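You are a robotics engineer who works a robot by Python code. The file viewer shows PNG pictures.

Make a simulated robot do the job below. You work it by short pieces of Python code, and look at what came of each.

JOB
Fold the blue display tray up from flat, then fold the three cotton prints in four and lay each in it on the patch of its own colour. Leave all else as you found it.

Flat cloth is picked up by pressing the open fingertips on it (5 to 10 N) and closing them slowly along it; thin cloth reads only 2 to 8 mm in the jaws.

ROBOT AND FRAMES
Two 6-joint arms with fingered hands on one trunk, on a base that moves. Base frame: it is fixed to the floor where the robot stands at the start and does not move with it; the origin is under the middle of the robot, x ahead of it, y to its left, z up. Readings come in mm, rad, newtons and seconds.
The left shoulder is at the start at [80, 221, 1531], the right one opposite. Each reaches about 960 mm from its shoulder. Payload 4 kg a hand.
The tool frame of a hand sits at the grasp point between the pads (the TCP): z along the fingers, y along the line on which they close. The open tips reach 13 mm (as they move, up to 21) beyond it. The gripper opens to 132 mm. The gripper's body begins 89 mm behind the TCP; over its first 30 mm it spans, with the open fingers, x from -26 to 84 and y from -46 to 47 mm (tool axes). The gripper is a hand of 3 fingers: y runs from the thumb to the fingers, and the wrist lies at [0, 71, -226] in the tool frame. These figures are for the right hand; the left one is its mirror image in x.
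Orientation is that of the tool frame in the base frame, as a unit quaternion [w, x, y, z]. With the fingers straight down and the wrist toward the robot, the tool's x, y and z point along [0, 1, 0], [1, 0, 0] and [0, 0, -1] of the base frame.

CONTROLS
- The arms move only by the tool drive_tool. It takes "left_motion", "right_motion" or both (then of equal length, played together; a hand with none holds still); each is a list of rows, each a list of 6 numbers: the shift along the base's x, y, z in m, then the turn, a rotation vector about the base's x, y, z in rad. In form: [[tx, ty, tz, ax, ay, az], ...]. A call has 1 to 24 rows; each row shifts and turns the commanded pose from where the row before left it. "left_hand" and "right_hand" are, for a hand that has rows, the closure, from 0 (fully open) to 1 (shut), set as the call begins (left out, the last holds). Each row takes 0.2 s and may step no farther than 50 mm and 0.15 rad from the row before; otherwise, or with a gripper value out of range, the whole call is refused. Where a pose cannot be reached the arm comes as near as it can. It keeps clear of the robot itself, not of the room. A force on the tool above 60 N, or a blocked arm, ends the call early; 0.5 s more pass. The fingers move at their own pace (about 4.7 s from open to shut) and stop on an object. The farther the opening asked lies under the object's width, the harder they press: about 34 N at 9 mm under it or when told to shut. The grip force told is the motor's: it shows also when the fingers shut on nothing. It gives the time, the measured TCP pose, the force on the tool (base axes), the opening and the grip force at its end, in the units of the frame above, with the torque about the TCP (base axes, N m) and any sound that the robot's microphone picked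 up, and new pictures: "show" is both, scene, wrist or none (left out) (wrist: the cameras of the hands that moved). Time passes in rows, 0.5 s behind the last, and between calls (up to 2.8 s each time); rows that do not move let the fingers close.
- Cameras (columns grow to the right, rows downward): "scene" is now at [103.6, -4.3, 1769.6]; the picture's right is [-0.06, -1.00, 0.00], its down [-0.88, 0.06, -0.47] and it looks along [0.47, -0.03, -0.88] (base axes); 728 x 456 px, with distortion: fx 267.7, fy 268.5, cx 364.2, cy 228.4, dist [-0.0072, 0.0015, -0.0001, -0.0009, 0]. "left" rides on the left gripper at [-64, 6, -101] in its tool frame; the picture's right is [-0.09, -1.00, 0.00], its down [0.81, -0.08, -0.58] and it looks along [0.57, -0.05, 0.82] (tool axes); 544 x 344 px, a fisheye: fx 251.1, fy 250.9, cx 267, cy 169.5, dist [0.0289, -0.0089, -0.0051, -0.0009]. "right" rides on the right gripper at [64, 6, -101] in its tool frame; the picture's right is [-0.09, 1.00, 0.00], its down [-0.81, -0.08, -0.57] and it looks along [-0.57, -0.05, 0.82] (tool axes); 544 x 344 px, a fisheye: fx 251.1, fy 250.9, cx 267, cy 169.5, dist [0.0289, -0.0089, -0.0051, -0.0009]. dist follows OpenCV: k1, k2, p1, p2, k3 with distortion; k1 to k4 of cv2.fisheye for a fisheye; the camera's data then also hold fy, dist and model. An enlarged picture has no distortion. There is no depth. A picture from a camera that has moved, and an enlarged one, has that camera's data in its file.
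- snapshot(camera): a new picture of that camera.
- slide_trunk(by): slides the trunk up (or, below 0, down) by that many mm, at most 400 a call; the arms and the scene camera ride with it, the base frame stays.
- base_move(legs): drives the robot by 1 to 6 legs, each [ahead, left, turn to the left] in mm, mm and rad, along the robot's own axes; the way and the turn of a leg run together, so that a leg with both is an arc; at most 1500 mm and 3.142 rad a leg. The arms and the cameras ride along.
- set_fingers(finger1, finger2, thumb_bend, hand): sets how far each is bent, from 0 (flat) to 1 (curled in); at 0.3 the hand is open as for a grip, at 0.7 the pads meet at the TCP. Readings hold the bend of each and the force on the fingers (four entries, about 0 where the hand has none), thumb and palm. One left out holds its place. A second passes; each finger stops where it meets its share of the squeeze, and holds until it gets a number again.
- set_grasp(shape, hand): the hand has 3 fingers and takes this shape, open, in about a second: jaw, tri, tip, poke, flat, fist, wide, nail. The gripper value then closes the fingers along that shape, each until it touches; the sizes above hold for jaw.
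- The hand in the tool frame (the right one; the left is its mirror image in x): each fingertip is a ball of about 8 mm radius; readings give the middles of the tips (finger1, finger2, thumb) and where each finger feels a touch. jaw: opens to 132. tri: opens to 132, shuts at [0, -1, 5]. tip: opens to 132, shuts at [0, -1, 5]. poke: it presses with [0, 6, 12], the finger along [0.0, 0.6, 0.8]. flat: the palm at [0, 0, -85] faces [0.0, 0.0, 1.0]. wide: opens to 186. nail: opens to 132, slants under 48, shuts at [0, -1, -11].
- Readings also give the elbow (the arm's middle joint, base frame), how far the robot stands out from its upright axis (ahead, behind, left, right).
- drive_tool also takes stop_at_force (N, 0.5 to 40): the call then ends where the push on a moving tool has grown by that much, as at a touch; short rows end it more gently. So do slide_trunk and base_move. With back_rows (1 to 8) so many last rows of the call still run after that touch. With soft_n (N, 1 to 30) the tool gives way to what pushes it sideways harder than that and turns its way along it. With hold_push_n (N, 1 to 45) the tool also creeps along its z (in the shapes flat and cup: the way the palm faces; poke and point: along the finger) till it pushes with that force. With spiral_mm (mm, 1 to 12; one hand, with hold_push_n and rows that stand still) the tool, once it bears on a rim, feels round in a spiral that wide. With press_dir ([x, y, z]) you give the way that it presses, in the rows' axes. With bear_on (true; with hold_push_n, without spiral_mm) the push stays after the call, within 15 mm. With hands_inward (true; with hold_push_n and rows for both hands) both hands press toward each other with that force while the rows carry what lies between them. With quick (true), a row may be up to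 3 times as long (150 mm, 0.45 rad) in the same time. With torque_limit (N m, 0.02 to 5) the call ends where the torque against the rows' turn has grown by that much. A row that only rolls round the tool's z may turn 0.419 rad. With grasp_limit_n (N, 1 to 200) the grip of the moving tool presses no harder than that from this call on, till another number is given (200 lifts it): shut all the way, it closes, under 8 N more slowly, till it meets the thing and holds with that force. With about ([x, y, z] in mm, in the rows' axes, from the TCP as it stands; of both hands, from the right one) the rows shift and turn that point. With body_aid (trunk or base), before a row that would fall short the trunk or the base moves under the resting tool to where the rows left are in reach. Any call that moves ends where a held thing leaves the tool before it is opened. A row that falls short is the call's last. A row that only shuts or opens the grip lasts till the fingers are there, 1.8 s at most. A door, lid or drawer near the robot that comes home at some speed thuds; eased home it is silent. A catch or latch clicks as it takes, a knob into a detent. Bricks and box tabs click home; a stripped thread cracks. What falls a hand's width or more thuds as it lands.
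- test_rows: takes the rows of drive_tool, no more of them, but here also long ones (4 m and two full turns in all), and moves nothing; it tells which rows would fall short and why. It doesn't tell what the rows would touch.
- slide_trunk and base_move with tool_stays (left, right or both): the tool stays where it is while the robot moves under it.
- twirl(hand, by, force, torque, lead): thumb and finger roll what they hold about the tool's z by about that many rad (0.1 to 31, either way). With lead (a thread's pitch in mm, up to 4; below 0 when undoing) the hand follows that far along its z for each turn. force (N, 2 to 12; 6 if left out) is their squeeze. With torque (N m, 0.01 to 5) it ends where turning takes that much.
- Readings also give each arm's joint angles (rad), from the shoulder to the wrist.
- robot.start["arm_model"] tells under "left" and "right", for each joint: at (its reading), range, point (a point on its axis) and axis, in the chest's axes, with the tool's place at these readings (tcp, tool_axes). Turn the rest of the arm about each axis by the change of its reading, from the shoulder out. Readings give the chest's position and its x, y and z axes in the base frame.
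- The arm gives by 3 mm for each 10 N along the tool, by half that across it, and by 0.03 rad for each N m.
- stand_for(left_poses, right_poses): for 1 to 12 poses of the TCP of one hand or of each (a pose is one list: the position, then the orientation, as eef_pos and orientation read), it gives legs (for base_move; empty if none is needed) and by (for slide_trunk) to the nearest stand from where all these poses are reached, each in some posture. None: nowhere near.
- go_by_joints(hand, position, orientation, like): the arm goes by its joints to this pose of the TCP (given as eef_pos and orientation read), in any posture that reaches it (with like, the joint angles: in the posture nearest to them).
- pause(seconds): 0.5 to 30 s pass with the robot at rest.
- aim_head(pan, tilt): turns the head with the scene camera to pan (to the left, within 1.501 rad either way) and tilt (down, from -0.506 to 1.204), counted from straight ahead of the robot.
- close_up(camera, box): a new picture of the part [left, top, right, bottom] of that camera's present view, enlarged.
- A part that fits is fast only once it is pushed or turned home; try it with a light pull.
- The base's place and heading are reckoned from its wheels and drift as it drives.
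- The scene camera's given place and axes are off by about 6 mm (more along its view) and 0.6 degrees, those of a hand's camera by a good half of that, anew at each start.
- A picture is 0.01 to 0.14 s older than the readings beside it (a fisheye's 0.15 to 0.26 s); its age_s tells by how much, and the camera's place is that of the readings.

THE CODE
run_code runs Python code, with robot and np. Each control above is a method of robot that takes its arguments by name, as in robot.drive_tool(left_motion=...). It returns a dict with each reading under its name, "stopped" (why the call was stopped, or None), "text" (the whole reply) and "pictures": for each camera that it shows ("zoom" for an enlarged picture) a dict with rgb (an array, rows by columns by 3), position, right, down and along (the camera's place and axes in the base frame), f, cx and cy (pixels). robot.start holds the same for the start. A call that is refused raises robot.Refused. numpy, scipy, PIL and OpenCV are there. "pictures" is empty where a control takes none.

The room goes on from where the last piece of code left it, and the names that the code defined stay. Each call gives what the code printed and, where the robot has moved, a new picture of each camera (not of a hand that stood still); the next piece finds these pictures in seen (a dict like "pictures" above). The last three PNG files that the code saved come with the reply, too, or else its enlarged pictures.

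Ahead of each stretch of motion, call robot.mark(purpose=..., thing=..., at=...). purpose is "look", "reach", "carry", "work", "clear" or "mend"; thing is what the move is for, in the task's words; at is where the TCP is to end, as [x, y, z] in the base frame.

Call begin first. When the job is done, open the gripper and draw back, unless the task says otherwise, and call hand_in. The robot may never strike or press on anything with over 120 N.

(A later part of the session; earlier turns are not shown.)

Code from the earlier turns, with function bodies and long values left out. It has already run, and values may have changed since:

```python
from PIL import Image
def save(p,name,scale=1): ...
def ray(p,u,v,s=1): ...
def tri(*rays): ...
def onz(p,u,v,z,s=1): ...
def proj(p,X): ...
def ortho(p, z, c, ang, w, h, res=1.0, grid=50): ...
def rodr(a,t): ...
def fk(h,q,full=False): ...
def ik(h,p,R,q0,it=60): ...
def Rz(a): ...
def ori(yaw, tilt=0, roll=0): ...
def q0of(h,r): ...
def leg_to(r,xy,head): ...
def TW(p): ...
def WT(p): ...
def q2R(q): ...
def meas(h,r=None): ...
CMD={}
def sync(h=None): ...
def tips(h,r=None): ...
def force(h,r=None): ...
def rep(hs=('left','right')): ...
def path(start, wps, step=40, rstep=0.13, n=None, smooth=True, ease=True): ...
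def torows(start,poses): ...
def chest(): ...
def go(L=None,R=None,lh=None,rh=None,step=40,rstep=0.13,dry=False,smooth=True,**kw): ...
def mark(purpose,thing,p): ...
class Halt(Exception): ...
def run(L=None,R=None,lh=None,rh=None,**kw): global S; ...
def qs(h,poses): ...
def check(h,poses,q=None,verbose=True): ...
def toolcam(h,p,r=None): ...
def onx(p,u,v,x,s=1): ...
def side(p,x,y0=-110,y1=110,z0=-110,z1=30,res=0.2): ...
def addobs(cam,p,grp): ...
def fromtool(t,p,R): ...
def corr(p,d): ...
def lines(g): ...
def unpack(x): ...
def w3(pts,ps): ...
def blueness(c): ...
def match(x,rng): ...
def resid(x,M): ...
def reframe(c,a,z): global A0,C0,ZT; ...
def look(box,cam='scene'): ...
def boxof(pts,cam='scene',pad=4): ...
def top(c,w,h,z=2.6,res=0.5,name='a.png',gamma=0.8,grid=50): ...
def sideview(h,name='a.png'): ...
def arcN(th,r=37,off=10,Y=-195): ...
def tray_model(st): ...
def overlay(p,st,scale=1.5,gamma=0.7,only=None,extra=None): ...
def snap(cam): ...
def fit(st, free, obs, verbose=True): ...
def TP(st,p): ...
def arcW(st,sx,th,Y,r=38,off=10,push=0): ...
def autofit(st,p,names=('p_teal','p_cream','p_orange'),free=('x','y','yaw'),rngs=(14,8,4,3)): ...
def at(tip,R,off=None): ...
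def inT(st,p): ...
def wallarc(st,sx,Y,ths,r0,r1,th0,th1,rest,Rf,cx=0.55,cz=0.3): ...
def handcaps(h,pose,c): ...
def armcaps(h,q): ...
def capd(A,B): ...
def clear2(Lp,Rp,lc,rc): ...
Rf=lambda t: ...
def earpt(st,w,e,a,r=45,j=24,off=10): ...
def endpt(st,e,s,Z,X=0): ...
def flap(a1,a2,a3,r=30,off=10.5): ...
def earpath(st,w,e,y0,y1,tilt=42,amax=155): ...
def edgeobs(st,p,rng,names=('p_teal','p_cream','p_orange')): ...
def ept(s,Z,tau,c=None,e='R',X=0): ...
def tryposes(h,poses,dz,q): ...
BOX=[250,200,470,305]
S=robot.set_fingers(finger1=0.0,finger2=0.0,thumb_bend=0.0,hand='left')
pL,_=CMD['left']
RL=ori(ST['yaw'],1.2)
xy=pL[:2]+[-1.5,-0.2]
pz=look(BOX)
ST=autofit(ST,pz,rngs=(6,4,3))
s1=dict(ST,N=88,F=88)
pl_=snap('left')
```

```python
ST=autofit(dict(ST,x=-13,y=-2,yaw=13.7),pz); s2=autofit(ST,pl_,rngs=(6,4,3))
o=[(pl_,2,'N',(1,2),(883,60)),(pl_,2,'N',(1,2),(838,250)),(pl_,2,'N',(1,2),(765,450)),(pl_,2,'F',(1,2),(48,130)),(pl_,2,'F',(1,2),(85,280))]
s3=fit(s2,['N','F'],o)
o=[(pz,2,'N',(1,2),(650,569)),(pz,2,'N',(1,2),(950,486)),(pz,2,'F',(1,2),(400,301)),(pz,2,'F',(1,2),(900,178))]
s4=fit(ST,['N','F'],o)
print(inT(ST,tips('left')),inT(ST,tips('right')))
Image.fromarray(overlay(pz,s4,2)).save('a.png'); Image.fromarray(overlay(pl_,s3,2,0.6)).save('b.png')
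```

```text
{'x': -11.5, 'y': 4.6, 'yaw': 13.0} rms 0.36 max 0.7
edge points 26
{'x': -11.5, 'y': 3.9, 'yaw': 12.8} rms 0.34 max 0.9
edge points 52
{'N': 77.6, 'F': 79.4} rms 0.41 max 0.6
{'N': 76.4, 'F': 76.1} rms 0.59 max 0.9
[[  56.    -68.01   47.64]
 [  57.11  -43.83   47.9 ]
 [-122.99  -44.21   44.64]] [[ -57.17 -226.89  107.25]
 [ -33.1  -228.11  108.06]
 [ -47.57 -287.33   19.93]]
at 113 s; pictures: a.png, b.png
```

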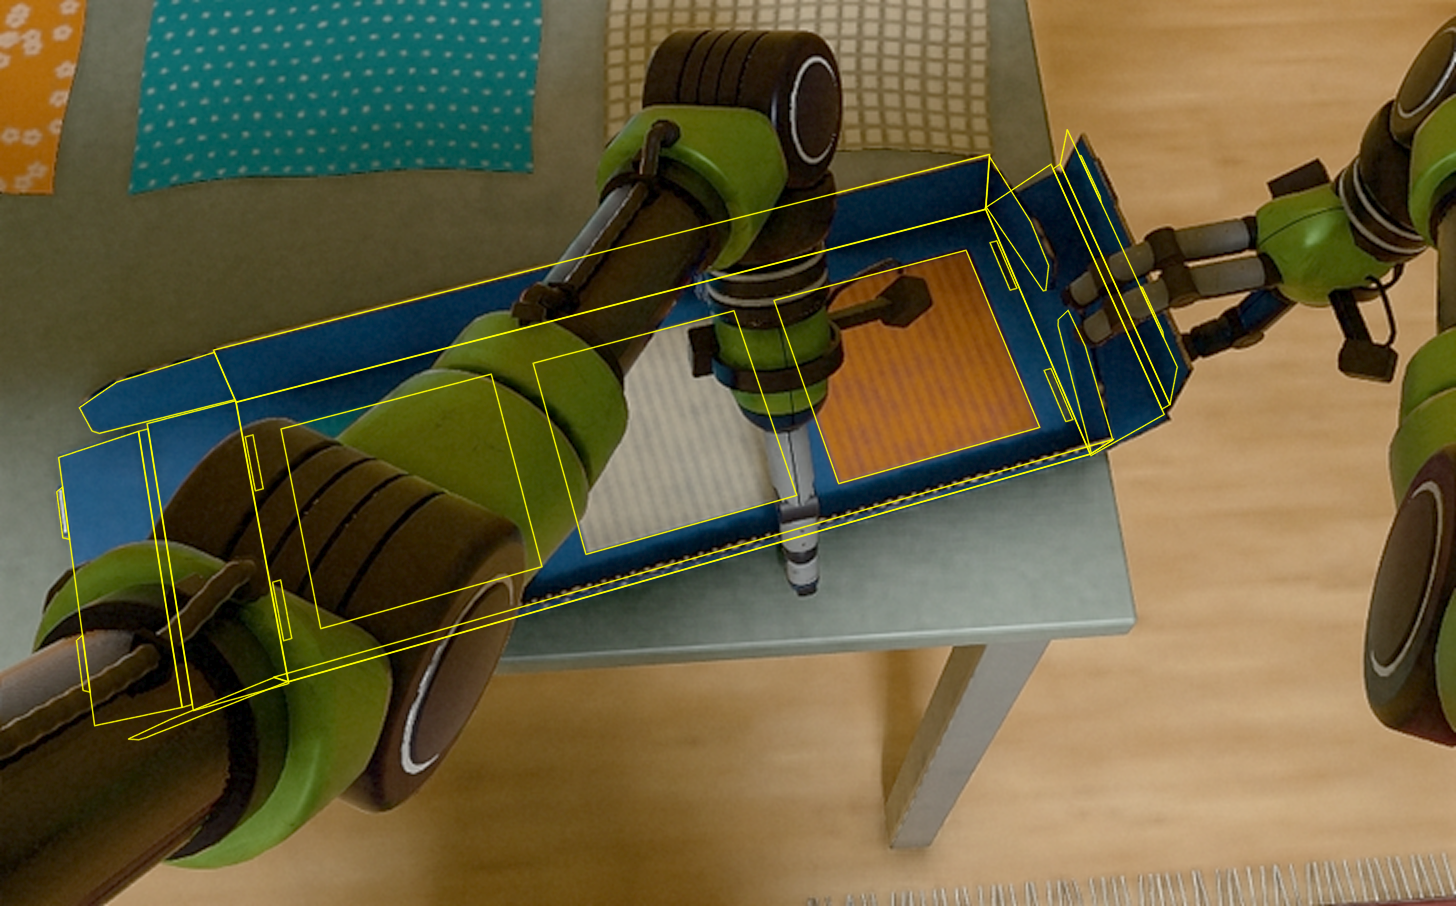

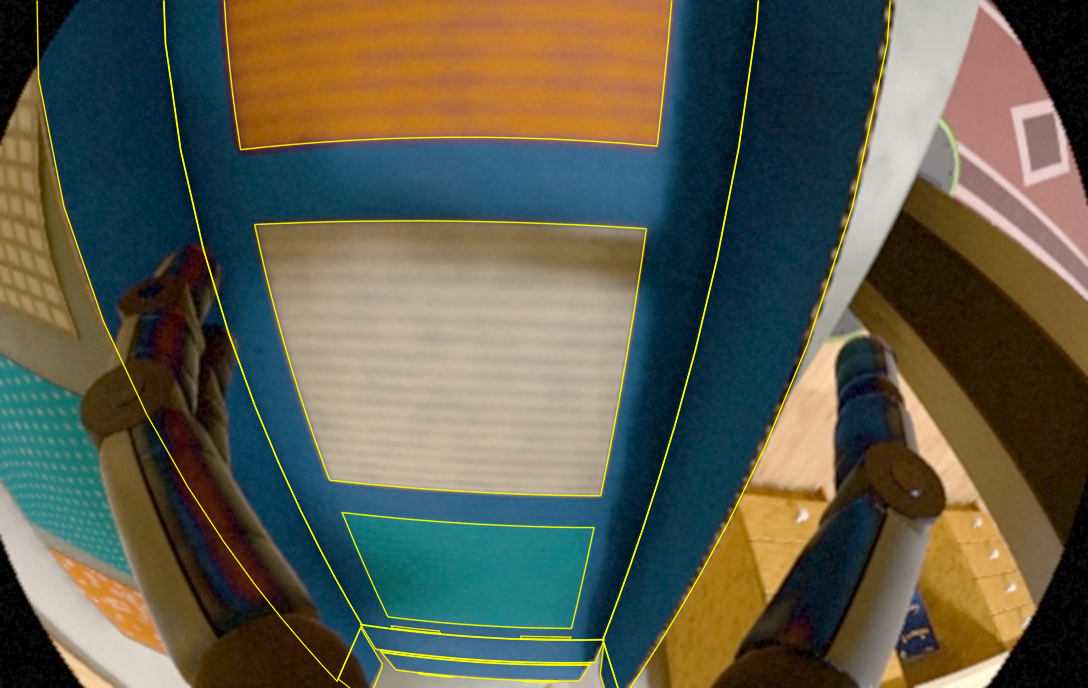

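```python
ST.update(N=76,F=76)
for nm,a,b in (('N',(838,250),(800,528)),('N',(883,60),(950,486)),('F',(85,280),(900,178)),('F',(48,130),(900,178))):
    oa,da=ray(pl_,*a,2); ob,db=ray(pz,*b,2)
    f=lambda o,d:(inT(ST,WT(o))[0],inT(ST,WT(o+d))[0]-inT(ST,WT(o))[0])
    oa,da=f(oa,da); ob,db=f(ob,db)
    t=np.linalg.solve(np.array([[da[0],-db[0]],[da[2],-db[2]]]),[ob[0]-oa[0],ob[2]-oa[2]]); print(nm,oa+t[0]*da,'at z47:',(oa+da*(47-oa[2])/da[2])[0].round(1),(ob+db*(47-ob[2])/db[2])[0].round(1))
for Y in (-50,-30): print(tryposes('left',[(TP(ST,(0,Y,40)),ori(13,3)),(TP(ST,(0,Y,62)),ori(13,4)),(TP(ST,(10,Y,38)),ori(13,-2))],0,q0of('left',S)))
```

```text
N [-98.21 -79.82  48.37] at z47: -99.2 -97.7
N [ -98.45 -123.35   48.29] at z47: -99.4 -98.0
F [ 97.61 -68.56  48.95] at z47: 100.3 98.7
F [  99.2  -112.91   46.12] at z47: 98.0 98.7
[[-0.45  0.64  0.58  0.39 -1.73  0.66  0.01]
 [-0.45  0.57  0.77  0.39 -1.83  0.71  0.  ]
 [-0.42  0.83  0.19  0.41 -1.63  0.56 16.94]]
[[-0.42  0.56  0.71  0.38 -1.79  0.66  0.03]
 [-0.43  0.51  0.87  0.38 -1.88  0.7   0.  ]
 [-0.39  0.81  0.21  0.4  -1.64  0.54  0.92]]
at 113 s; pictures: none, as the robot has not moved
```

```python
TW_=np.array([0,-102.2,-14.5]); yw=ST['yaw']; YH=-22
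def hk(X,Z,tau): return at(TP(ST,(X,YH,Z)),ori(yw,tau),TW_)
pL,RL=CMD['left']
mark('mend','long walls of the blue display tray',hk(-92,45,5)[0])
Lp=[(pL+[0,0,7],RL),(pL+[0,0,15],ori(10,2))]; Lp+=path(Lp[-1],[hk(-104,66,5)],n=4)+[hk(-103.5,58,5),hk(-103,52,5),hk(-102,47,5),hk(-101,44.5,5)]
run(Lp,lh=0); rep(['left']); print(inT(ST,tips('left')))
if force('left')[2]>6:
    run([hk(x,44.5,5) for x in (-98,-95,-92,-89.5)]); rep(['left']); print(inT(ST,tips('left')))
pz=look(BOX); ST=autofit(ST,pz,rngs=(10,6,4,3)); s1=dict(ST,N=88)
Image.fromarray(overlay(pz,s1,2)).save('a.png'); pl_=snap('left'); Image.fromarray(overlay(pl_,s1,2,0.6)).save('b.png'); print(inT(ST,tips('left')))
```

```text
t 115.1 stopped: None
  left p [ -4.9 -15.8  39.3] cmd-p [ 0.4 -0.5 -0.3] drot [-0.0, -0.004, -0.0] F [-0.3 -0.7  1.7] open 185.0 grip 0.0 ff [0.0, 0.1, 0.0, 0.0, 1.0, 0.0] q [-0.42  0.5   0.8   0.35 -1.8   0.67]
[[ 101.01  -33.28   59.3 ]
 [ 102.12   -9.48   60.43]
 [-101.92  -21.52   43.99]]
{'x': -3.0, 'y': 6.5, 'yaw': 13.7} rms 0.31 max 0.5
edge points 35
[[  91.89  -34.34   59.3 ]
 [  93.29  -10.56   60.43]
 [-110.88  -20.11   43.99]]
at 115 s; pictures: scene, left, a.png, b.png
```

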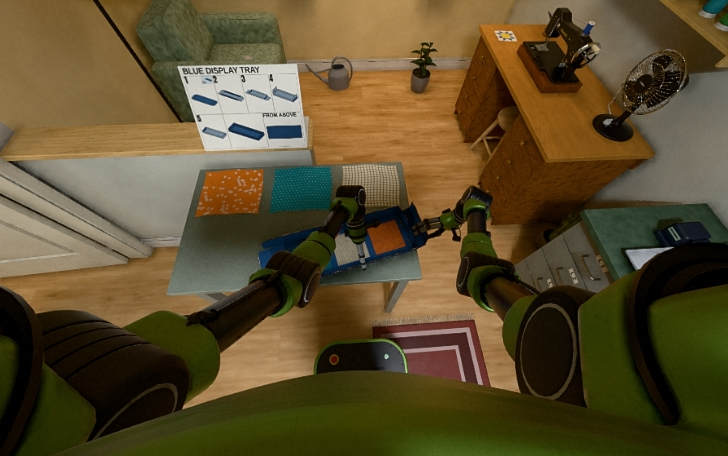

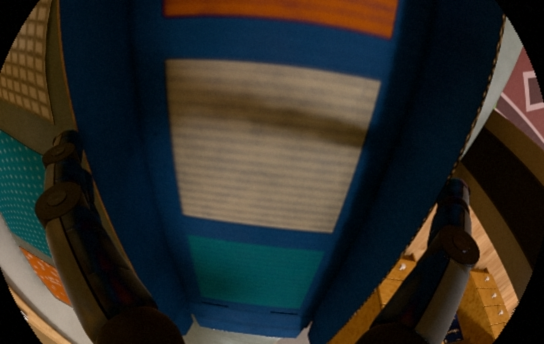

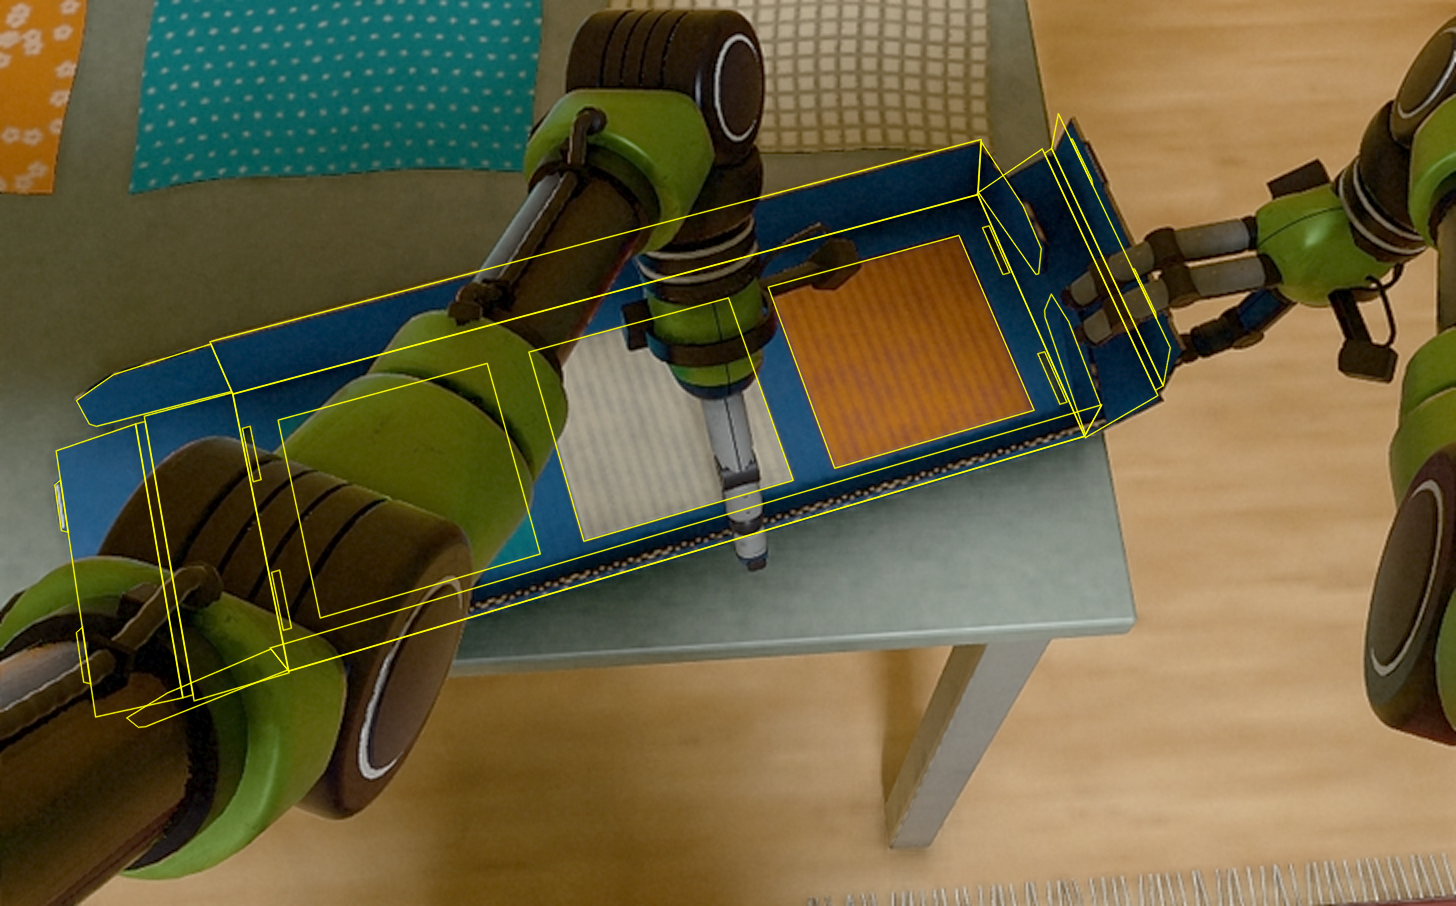

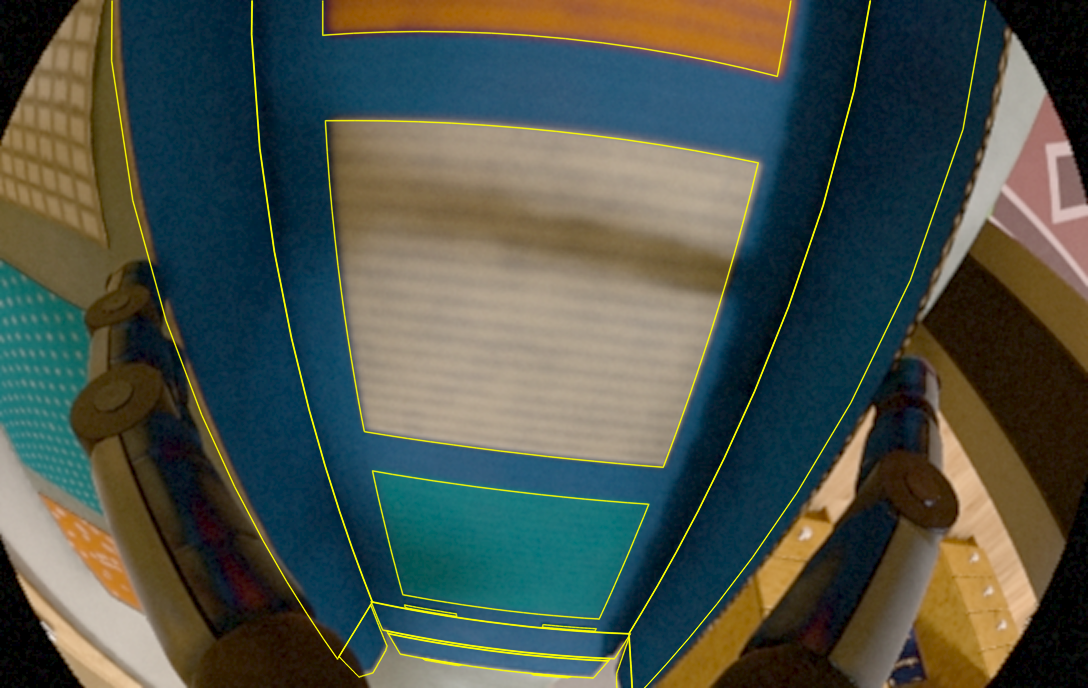

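```python
yw=ST['yaw']; FO=np.array([0,74.3,4.8])
def fpt(s,Z,tau,X=0): return at(endpt(ST,'R',s,Z,X),ori(90+yw,tau),FO)
Rp=path(CMD['right'],[fpt(-18,130,48,-35),fpt(-48,95,26,-10),fpt(-60,45,6),fpt(-60,14,0),fpt(-60,0,0)],step=26,rstep=0.12)
print(check('right',Rp),clear2([CMD['left']],Rp,0,0))
mark('mend','floor of the blue display tray',Rp[-1][0])
run(None,Rp,rh=0); rep(); print(inT(ST,tips('right')))
pz=look(BOX); ST=autofit(ST,pz,rngs=(8,4,3)); print(inT(ST,tips('left')))
if force('right')[2]>12:
    yw=ST['yaw']; YH=-20
    Lp=[hk(x,z,t) for x,z,t in ((-106,45,5),(-99,45.5,5),(-93,46,5),(-92,46,2.5),(-95,44.5,1),(-99,43.5,0.7),(-102,42.5,0.7))]
    mark('work','long walls of the blue display tray',Lp[-1][0])
    run(Lp); rep(); print(inT(ST,tips('left')))
pz=look(BOX); ST=autofit(ST,pz,rngs=(8,4,3)); s1=dict(ST,N=88,F=88)
Image.fromarray(overlay(pz,s1,2)).save('a.png'); pl_=snap('left'); Image.fromarray(overlay(pl_,s1,2,0.6)).save('b.png'); print(inT(ST,tips('left')))
```

```text
right n 10 err [0.04 0.  ] margin [1.54 1.51 0.79 2.14 0.59 0.85] min|q5| 1.22 end [-0.13  0.41  0.82 -0.72 -1.22 -1.45]
True (39.3, 'wrist/wrist')
t 117.6 stopped: None
  left p [ -6.2 -16.2  39.5] cmd-p [ 1.7 -0.2 -0.5] drot [-0.003, 0.002, 0.002] F [ 0.  -0.5  0.5] open 185.0 grip 0.1 ff [0.0, 0.0, 0.1, 0.0, 0.0, 0.0] q [-0.42  0.51  0.8   0.35 -1.79  0.66]
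  right p [  57.8 -238.6    9.8] cmd-p [-1.6  2.4 -5. ] drot [-0.032, 0.004, -0.01] F [-1.8 -3.7 16.8] open 131.3 grip 0.0 ff [8.9, 7.5, 0.1, 0.0, 0.0, 0.0] q [-0.11  0.39  0.87 -0.69 -1.21 -1.49]
[[ -11.58 -174.64    9.3 ]
 [  12.04 -175.15    7.95]
 [   1.47 -327.97    2.44]]
{'x': -0.6, 'y': 7.7, 'yaw': 13.9} rms 0.49 max 1.3
edge points 30
[[  87.63  -35.57   60.1 ]
 [  89.16  -11.8    61.27]
 [-114.95  -20.07   43.54]]
t 119.7 stopped: None
  left p [  6.9 -11.2  33.3] cmd-p [-2.3 -0.4 -4.1] drot [-0.001, 0.017, -0.002] F [1.7 2.1 8.5] open 186.0 grip 0.1 ff [4.7, 1.8, 0.0, 0.0, 2.1, 0.0] q [-0.39  0.64  0.53  0.37 -1.72  0.6 ]
  right p [  58.4 -236.4   10.4] cmd-p [-2.3  0.2 -5.6] drot [-0.04, 0.002, -0.009] F [-1.3  0.3 17.5] open 131.0 grip 0.0 ff [11.9, 5.4, 0.0, 0.0, 0.0, 0.0] q [-0.1   0.39  0.87 -0.68 -1.21 -1.5 ]
[[ 105.2   -31.33   50.48]
 [ 106.47   -7.53   50.14]
 [-101.45  -20.47   45.02]]
{'x': 2.9, 'y': 8.4, 'yaw': 13.0} rms 0.41 max 1.2
edge points 38
[[ 102.11  -29.57   50.48]
 [ 103.01   -5.76   50.14]
 [-104.68  -21.96   45.02]]
at 120 s; pictures: scene, right, left, a.png, b.png
```

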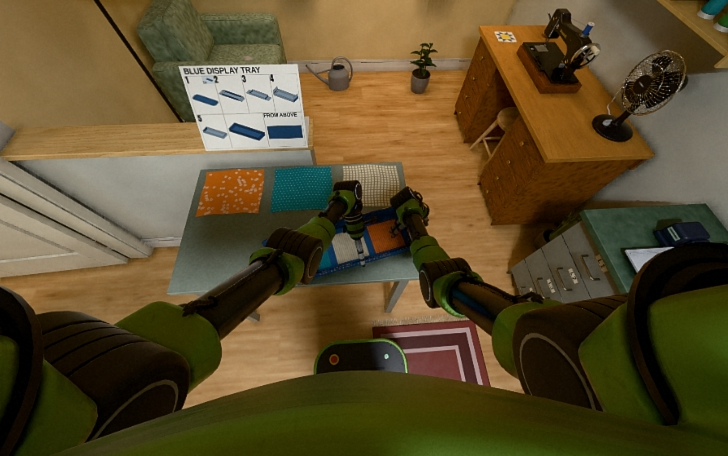

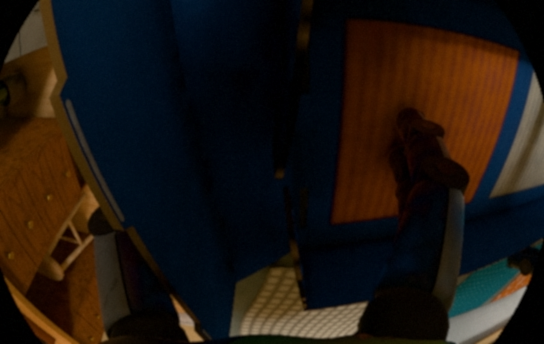

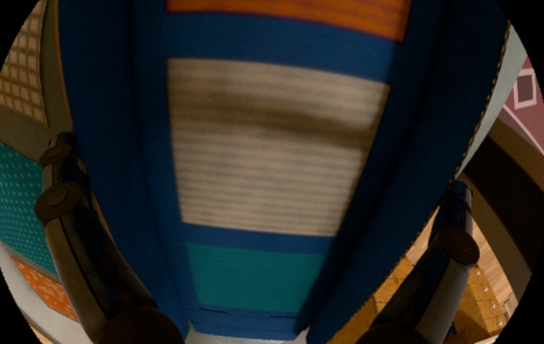

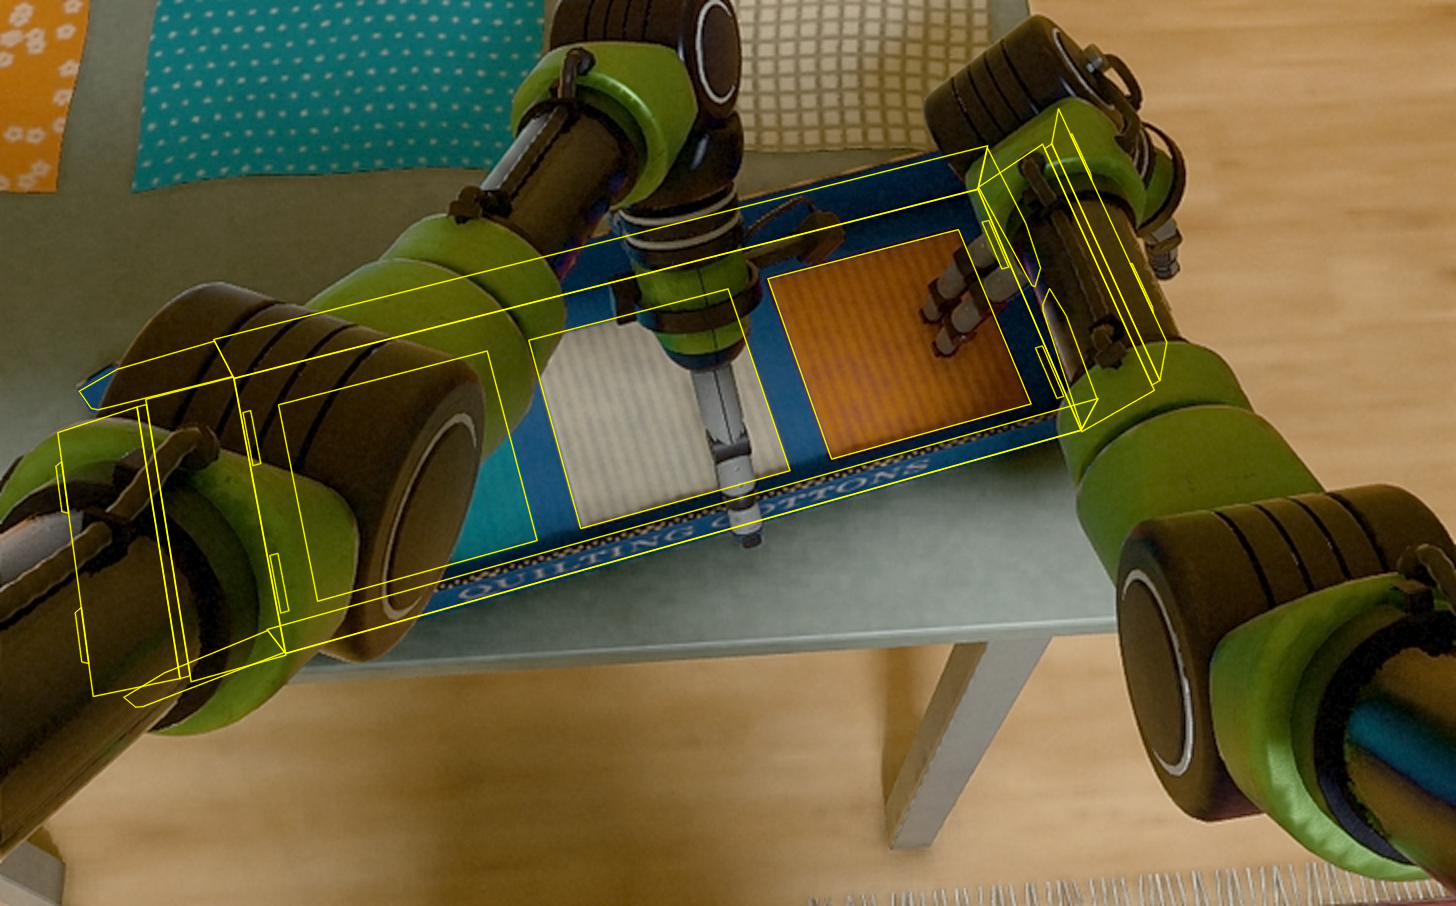

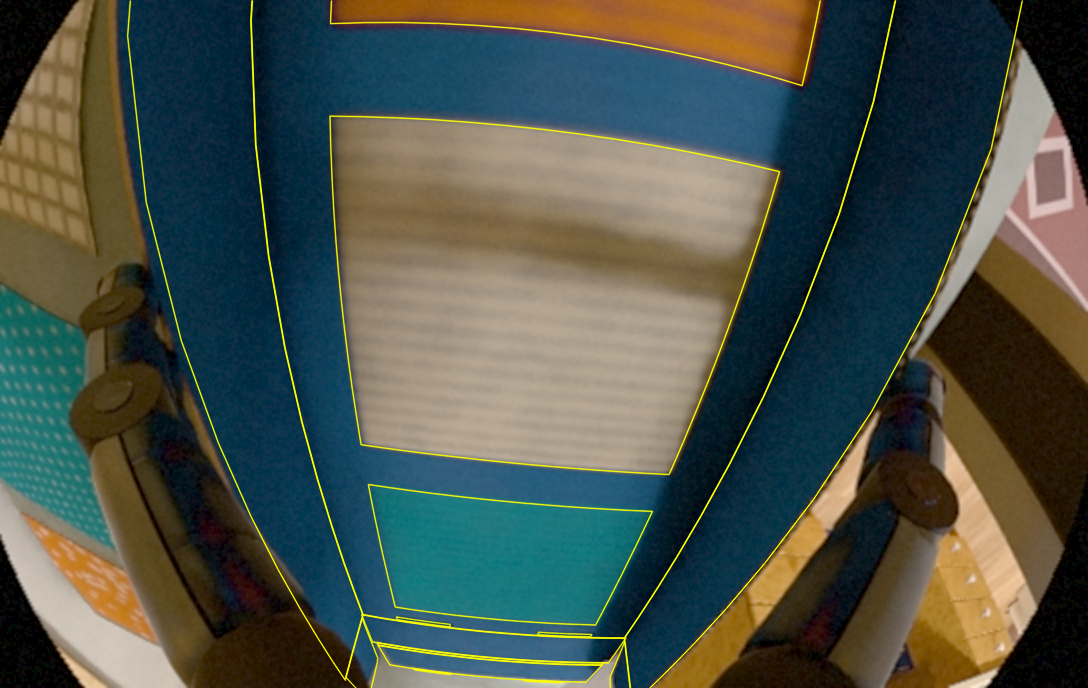

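```python
pL,RL=CMD['left']
run([(pL+[0.3,0,z],RL) for z in (0,0.3,0.8,1.5,2)],lh=0.085); rep(['left']); print(inT(ST,tips('left')))
mark('reach','right end wall of the blue display tray',ept(52,21,56,0.33)[0])
S=robot.slide_trunk(by=-50,tool_stays='both'); rep()
pz=look(BOX); ST=autofit(ST,pz,rngs=(6,4,3)); yw=ST['yaw']
Rp=path(CMD['right'],[fpt(-60,22,0),fpt(-58,55,10),fpt(-45,100,30),ept(72,24,50,0.15),ept(54,20,56,0.33)],step=26,rstep=0.12)
print(check('right',Rp),clear2([CMD['left']],Rp,0,0))
run(None,Rp[:6]); run(None,Rp[6:],rh=0.33); rep(); print(inT(ST,tips('right')))
BOX=[250,185,470,295]
pz=look(BOX); ST=autofit(ST,pz,rngs=(6,4,3)); s1=dict(ST,N=88,F=88,NR=80,FR=80)
Image.fromarray(overlay(pz,s1,2)).save('a.png'); pl_=snap('left'); Image.fromarray(overlay(pl_,s1,2,0.6)).save('b.png'); print(inT(ST,tips('left')))
pr_=snap('right'); Image.fromarray(overlay(pr_,s1,2,0.5)).save('c.png')
```

```text
t 121.1 stopped: None
  left p [  6.3 -11.5  34.5] cmd-p [-1.5 -0.1 -3.3] drot [-0.001, 0.011, 0.001] F [1.1 2.  6.4] open 186.0 grip 4.6 ff [2.7, 2.6, 0.0, 0.0, 2.0, 0.0] q [-0.39  0.64  0.53  0.38 -1.73  0.61]
[[ 100.3   -31.29   50.38]
 [ 101.04   -5.98   49.87]
 [-103.13  -20.76   46.03]]
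t 122.4 stopped: None
  left p [  6.  -11.3  34.8] cmd-p [-1.1 -0.3 -3.6] drot [0.0, 0.012, 0.001] F [ 1.7 -0.3  4.9] open 185.5 grip 5.1 ff [3.6, 1.2, 0.0, 0.0, 1.6, 0.0] q [-0.39  0.53  0.88  0.4  -1.95  0.7 ]
  right p [  58.1 -236.1   10.9] cmd-p [-2.  -0.1 -6.1] drot [-0.042, 0.003, -0.009] F [-1.6  2.8 16.6] open 132.0 grip 0.2 ff [8.4, 7.9, 0.1, 0.0, 0.1, 0.0] q [-0.1   0.33  1.12 -0.64 -1.36 -1.62]
{'x': 2.4, 'y': 8.3, 'yaw': 13.0} rms 0.42 max 1.0
edge points 27
right n 10 err [0.05 0.  ] margin [1.58 1.49 0.54 2.18 0.49 0.83] min|q5| 1.4 end [ 0.29  0.67  0.58  0.26 -1.41 -2.17]
True (46.0, 'wrist/wrist')
t 126.4 stopped: None
  left p [  6.3 -11.4  34.3] cmd-p [-1.4 -0.2 -3.1] drot [-0.0, 0.01, 0.001] F [1.4 0.  6.1] open 185.5 grip 4.8 ff [3.5, 1.2, 0.0, 0.0, 2.1, 0.0] q [-0.38  0.53  0.89  0.4  -1.96  0.7 ]
  right p [  59.3 -250.4   66.1] cmd-p [2.3 2.1 0.1] drot [-0.001, 0.007, 0.002] F [-1.3  0.4 -0.2] open 87.6 grip 0.0 ff [0.1, 0.0, 0.1, 0.1, 0.0, 0.0] q [ 0.29  0.61  0.69  0.26 -1.45 -2.16]
[[ -15.45 -231.31  106.45]
 [   8.85 -231.84  106.58]
 [  -2.58 -291.57   20.03]]
{'x': 2.2, 'y': 8.5, 'yaw': 13.1} rms 0.45 max 1.3
edge points 33
[[  99.72  -30.99   48.78]
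 [ 100.49   -7.47   50.06]
 [-102.51  -20.69   46.01]]
at 126 s; pictures: scene, right, a.png, b.png, c.png
```

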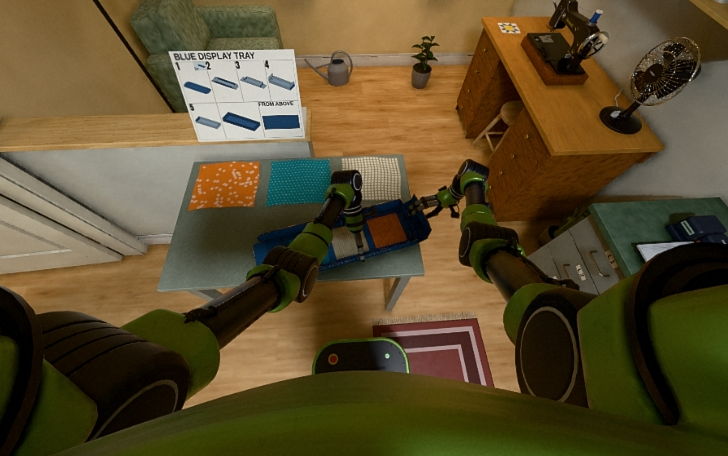

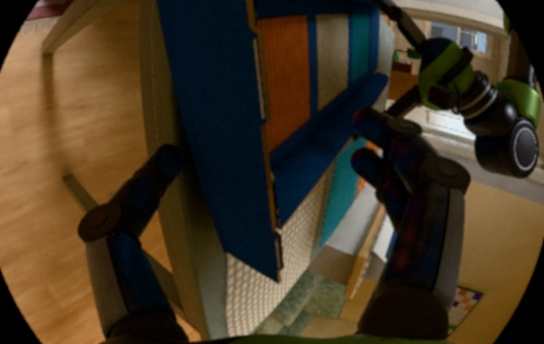

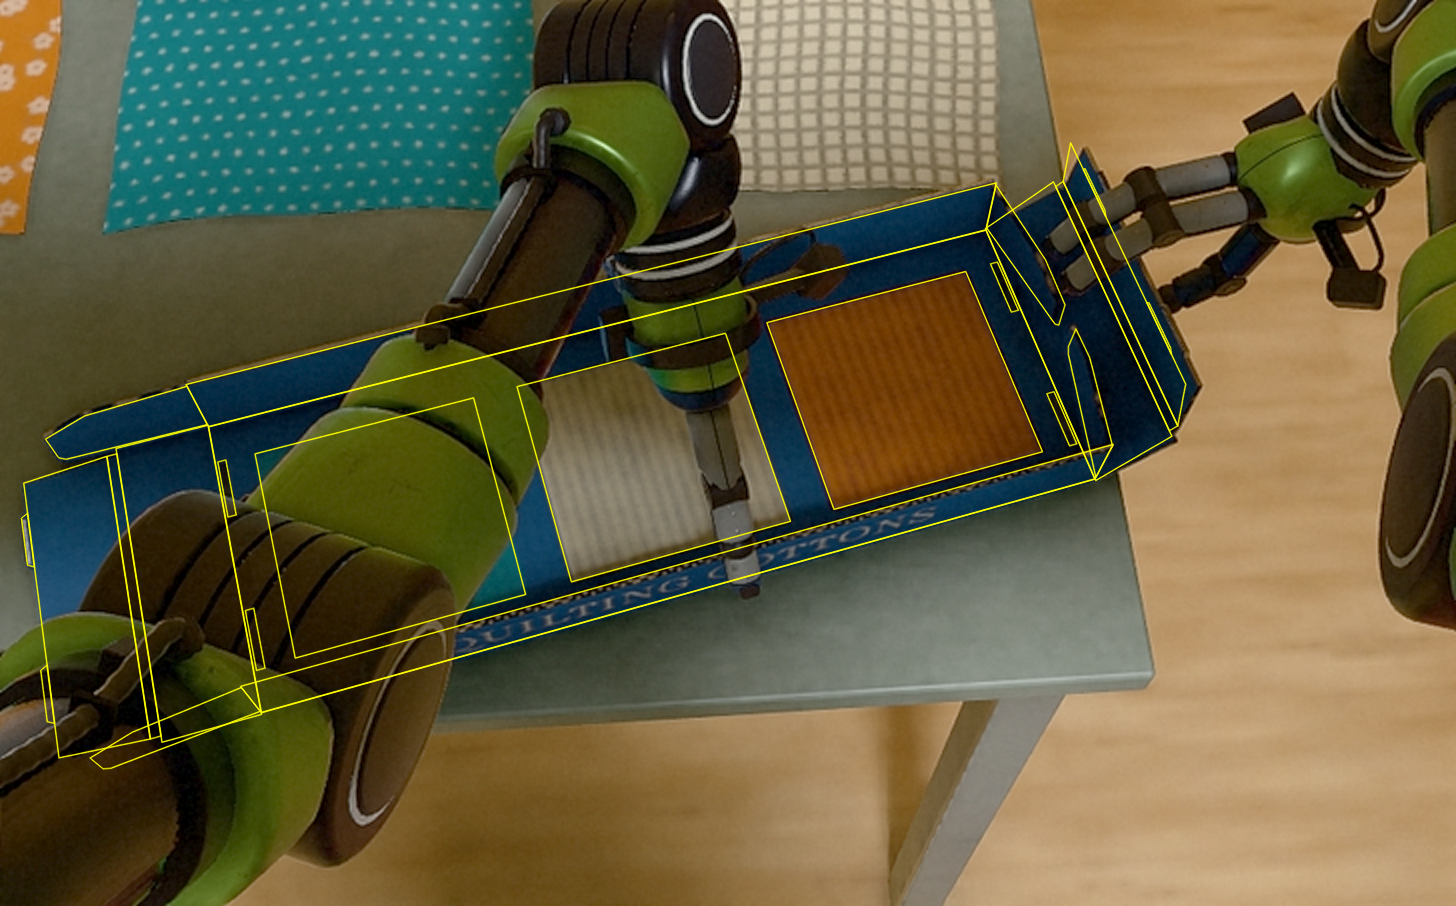

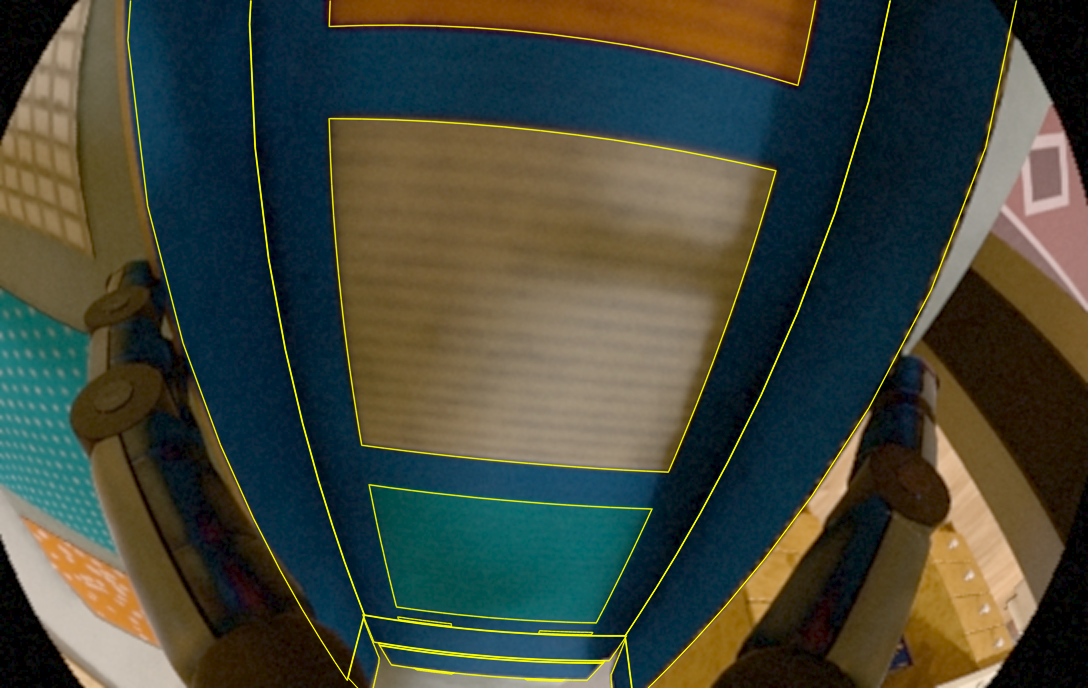

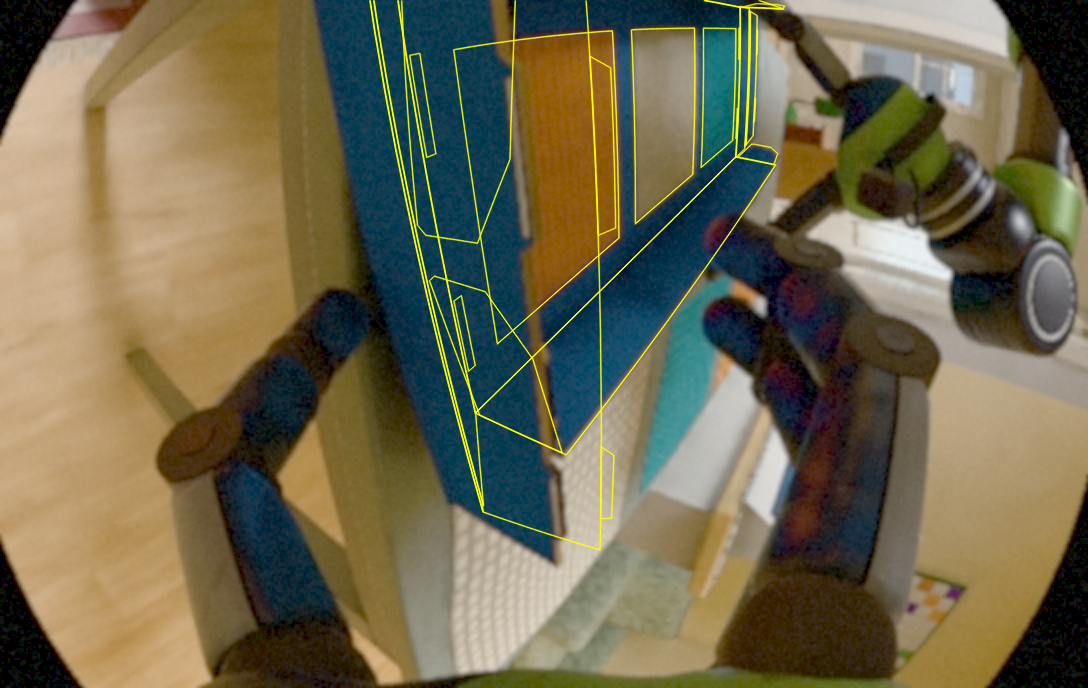

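```python
def tray_model(st):
    g=lambda k:np.radians(st.get(k,0)); out={}
    B=Rz(g('yaw'))@rodr([0,1,0],g('roll'))@rodr([1,0,0],g('pitch')); o=np.array([st['x'],st['y'],1.3+st.get('z',0)])
    def put(n,pts): out[n]=np.array(pts,float)@B.T+o
    put('base',[(87,235.5,0),(87,-235.5,0),(-87,-235.5,0),(-87,235.5,0)])
    for n,c in (('p_teal',150.7),('p_cream',0),('p_orange',-150.7)): put(n,[(62.6,c+62.6,1.3),(62.6,c-62.6,1.3),(-62.6,c-62.6,1.3),(-62.6,c+62.6,1.3)])
    for sx,w in ((-1,'N'),(1,'F')):
        t=g(w); u=np.array([sx*np.cos(t),0,np.sin(t)]); nin=np.array([-sx*np.sin(t),0,np.cos(t)]); h=np.array([sx*87,0,0]); ey=np.array([0,1,0])
        put(w,[h+235.5*ey,h+235.5*ey+47.5*u,h-235.5*ey+47.5*u,h-235.5*ey])
        for sy,e in ((-1,'R'),(1,'L')):
            a=g(w+e); v=sy*ey*np.cos(a)+nin*np.sin(a); h2=h+sy*235.5*ey
            put(w+e,[h2+v*i+u*j for i,j in ((0,2.5),(78,3.5),(81,7),(81,29),(56,42),(0,45.5))])
    for sy,e in ((-1,'R'),(1,'L')):
        ex=np.array([1,0,0]); h=np.array([0,sy*236.5,0.]); t=0
        for k,(ln,w0,w1) in enumerate(((49,88,88),(6.5,84.5,84.5),(46.5,84.5,81))):
            t+=g(e+str(k+1)); u=np.array([0,sy*np.cos(t),np.sin(t)]); put(e+str(k+1),[h+w0*ex,h+w1*ex+ln*u,h-w1*ex+ln*u,h-w0*ex]); h=h+ln*u
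        for s_ in (-1,1):
            put(e+'tab%d'%s_,[h+s_*29*ex,h+s_*31*ex+3.5*u,h+s_*60*ex+3.5*u,h+s_*62*ex])
            put(e+'slot%d'%s_,[(s_*28.5,sy*229.5,1.3),(s_*63.5,sy*229.5,1.3),(s_*63.5,sy*234,1.3),(s_*28.5,sy*234,1.3)])
    return out
s3=fit(dict(ST,N=85,F=85),['N','F'],[(pl_,2,'N',(1,2),(988,140)),(pl_,2,'N',(1,2),(935,280)),(pl_,2,'N',(1,2),(805,515)),(pl_,2,'F',(1,2),(123,100)),(pl_,2,'F',(1,2),(140,200))])
s4=fit(dict(ST,N=85,F=85),['N','F'],[(pz,2,'N',(1,2),(600,592)),(pz,2,'N',(1,2),(1000,481)),(pz,2,'F',(1,2),(300,353)),(pz,2,'F',(1,2),(900,204))])
s5=fit(s4,['R1','R2','R3'],[(pr_,2,'R1',1,(450,503)),(pr_,2,'R3',1,(557,562)),(pz,2,'R3',2,(1203,385)),(pz,2,'R3',1,(1087,150)),(pz,2,'R1',2,(1177,437))])
print(S['text'])
```

```text
{'N': 84.3, 'F': 82.7} rms 0.66 max 1.6
{'N': 85.1, 'F': 84.6} rms 0.03 max 0.0
{'R1': 29.2, 'R2': 20.8, 'R3': 38.8} rms 0.92 max 3.2
clock: 126.4
left_eef_pos: [711.0, -14.0, 854.3]
left_orientation: [0.006, 0.465, 0.885, 0.009]
left_wrist_force: [1.3, 0.5, 6.1]
left_ft_torque: [0.18, -0.2, 0.0]
left_opening: 185.5
left_finger_force: 4.8
left_shape: wide
left_bend: [0.03, 0.02, 0.12]
left_finger forces: [3.5, 1.2, 0.0, 0.0, 2.1, 0.0]
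left_fingertips: [[-12.0, 100.4, -12.3], [11.5, 101.5, -13.6], [0.9, -101.7, -13.9]]
left_touch: [[-11.1, 94.5, -12.0], [11.9, 93.8, -12.4], [-0.1, -89.9, -16.9]]
left_joint angles: [-0.384, 0.527, 0.0, 0.89, 0.403, -1.958, 0.7]
left_elbow: [438.0, 17.0, 1171.0]
right_eef_pos: [845.2, -218.8, 886.1]
right_orientation: [-0.133, -0.257, 0.845, 0.45]
right_wrist_force: [-1.4, -0.1, -0.2]
right_ft_torque: [-0.01, -0.22, -0.14]
right_opening: 87.6
right_finger_force: 0.0
right_shape: jaw
right_bend: [0.43, 0.43, 0.43]
right_finger forces: [0.1, 0.0, 0.1, 0.1, 0.0, 0.0]
right_fingertips: [[12.5, 52.3, 5.2], [-11.8, 52.0, 4.8], [0.1, -53.1, 3.7]]
right_joint angles: [0.293, 0.613, 0.0, 0.688, 0.262, -1.449, -2.162]
right_elbow: [611.0, -378.0, 1191.0]
right joints allow a turn about the tool's z of: [0.349, -0.873]
trunk travel left (down, up): [-728.0, 112.0]
robot x, y, heading: [215.9, -211.6, 0.345]
stands out: [680.0, 290.0, 340.0, 420.0]
chest position: [209.6, -180.6, 1478.4]
chest axes: [[0.942, 0.3356, -0.0027], [-0.3356, 0.9418, -0.0192], [-0.0038, 0.019, 0.9998]]
head pan, tilt: [-0.065, 1.08]
at 126 s; pictures: none, as the robot has not moved
```

```python
ST.update(N=88,F=88,R2=21,R3=39)
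pL,RL=CMD['left']; LW=(pL+[0,0,-7],RL)
sw=[ept(46,14,57,.35),ept(36,12,58,.38),ept(28,16,59,.40),ept(22,21,60,.40),ept(17,24,61,.40),ept(13.5,26,62,.40)]
mark('work','right end wall of the blue display tray',sw[-1][0])
run(path(CMD['left'],[LW],n=3),sw,rh=0.40); rep(); print(inT(ST,tips('right')),inT(ST,tips('left')))
def closing(c0,c1,t0,t1,s=13,Z=26,e='R',extra=1):
    n=max(2,int(np.ceil(abs(c1-c0)*132/5.6))); n2=max(n,int(np.ceil(abs(t1-t0)/6)))
    return [ept(s,Z,t0+(t1-t0)*min(1,(i+1)/n2),c0+(c1-c0)*min(1,(i+2)/n),e) for i in range(n2+extra)]
mark('work','right inner wall of the blue display tray',ept(13,26,42,.70)[0])
run(None,closing(.40,.65,62,62,extra=0),rh=0.65); rep(['right']); print(inT(ST,tips('right')))
pz=look(BOX); ST=autofit(ST,pz,rngs=(6,4,3)); ST.update(R1=86,NR=86,FR=86)
EB=[365,185,455,265]
pzz=look(EB); Image.fromarray(overlay(pzz,ST,2,0.55)).save('a.png'); pr_=snap('right'); Image.fromarray(overlay(pr_,ST,2,0.5)).save('b.png')
```

```text
t 128.2 stopped: None
  left p [  7.3 -12.   30.7] cmd-p [-2.5  0.4 -6.5] drot [0.004, 0.005, 0.001] F [-0.3  1.1 14.1] open 185.8 grip 4.8 ff [5.9, 1.5, 0.1, 0.0, 7.4, 0.0] q [-0.38  0.54  0.86  0.4  -1.94  0.69]
  right p [  52.4 -218.8   69.6] cmd-p [2.  3.3 1. ] drot [-0.001, 0.004, 0.008] F [-0.9 -2.2 -2.9] open 80.2 grip 0.2 ff [0.1, 0.1, 0.0, 0.1, 3.2, 0.0] q [ 0.27  0.61  0.66  0.36 -1.47 -2.16]
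[[ -14.62 -206.88  108.27]
 [   9.78 -206.35  109.11]
 [  -2.74 -253.19   20.99]] [[ 101.97  -31.56   45.61]
 [ 104.76   -8.02   46.04]
 [-102.77  -22.2    43.73]]
t 130.1 stopped: None
  right p [  54.6 -226.1   55.1] cmd-p [1.4 3.5 0.9] drot [-0.004, 0.004, 0.008] F [-1.  -2.5 -0.5] open 51.6 grip 4.8 ff [0.3, 0.3, 0.0, 0.0, 4.7, 0.1] q [ 0.28  0.68  0.47  0.36 -1.36 -2.21]
[[ -13.98 -222.5    77.99]
 [  10.22 -222.5    78.91]
 [  -1.64 -254.44   18.87]]
{'x': 1.1, 'y': 8.3, 'yaw': 13.3} rms 0.44 max 0.8
edge points 22
at 130 s; pictures: scene, right, left, a.png, b.png
```

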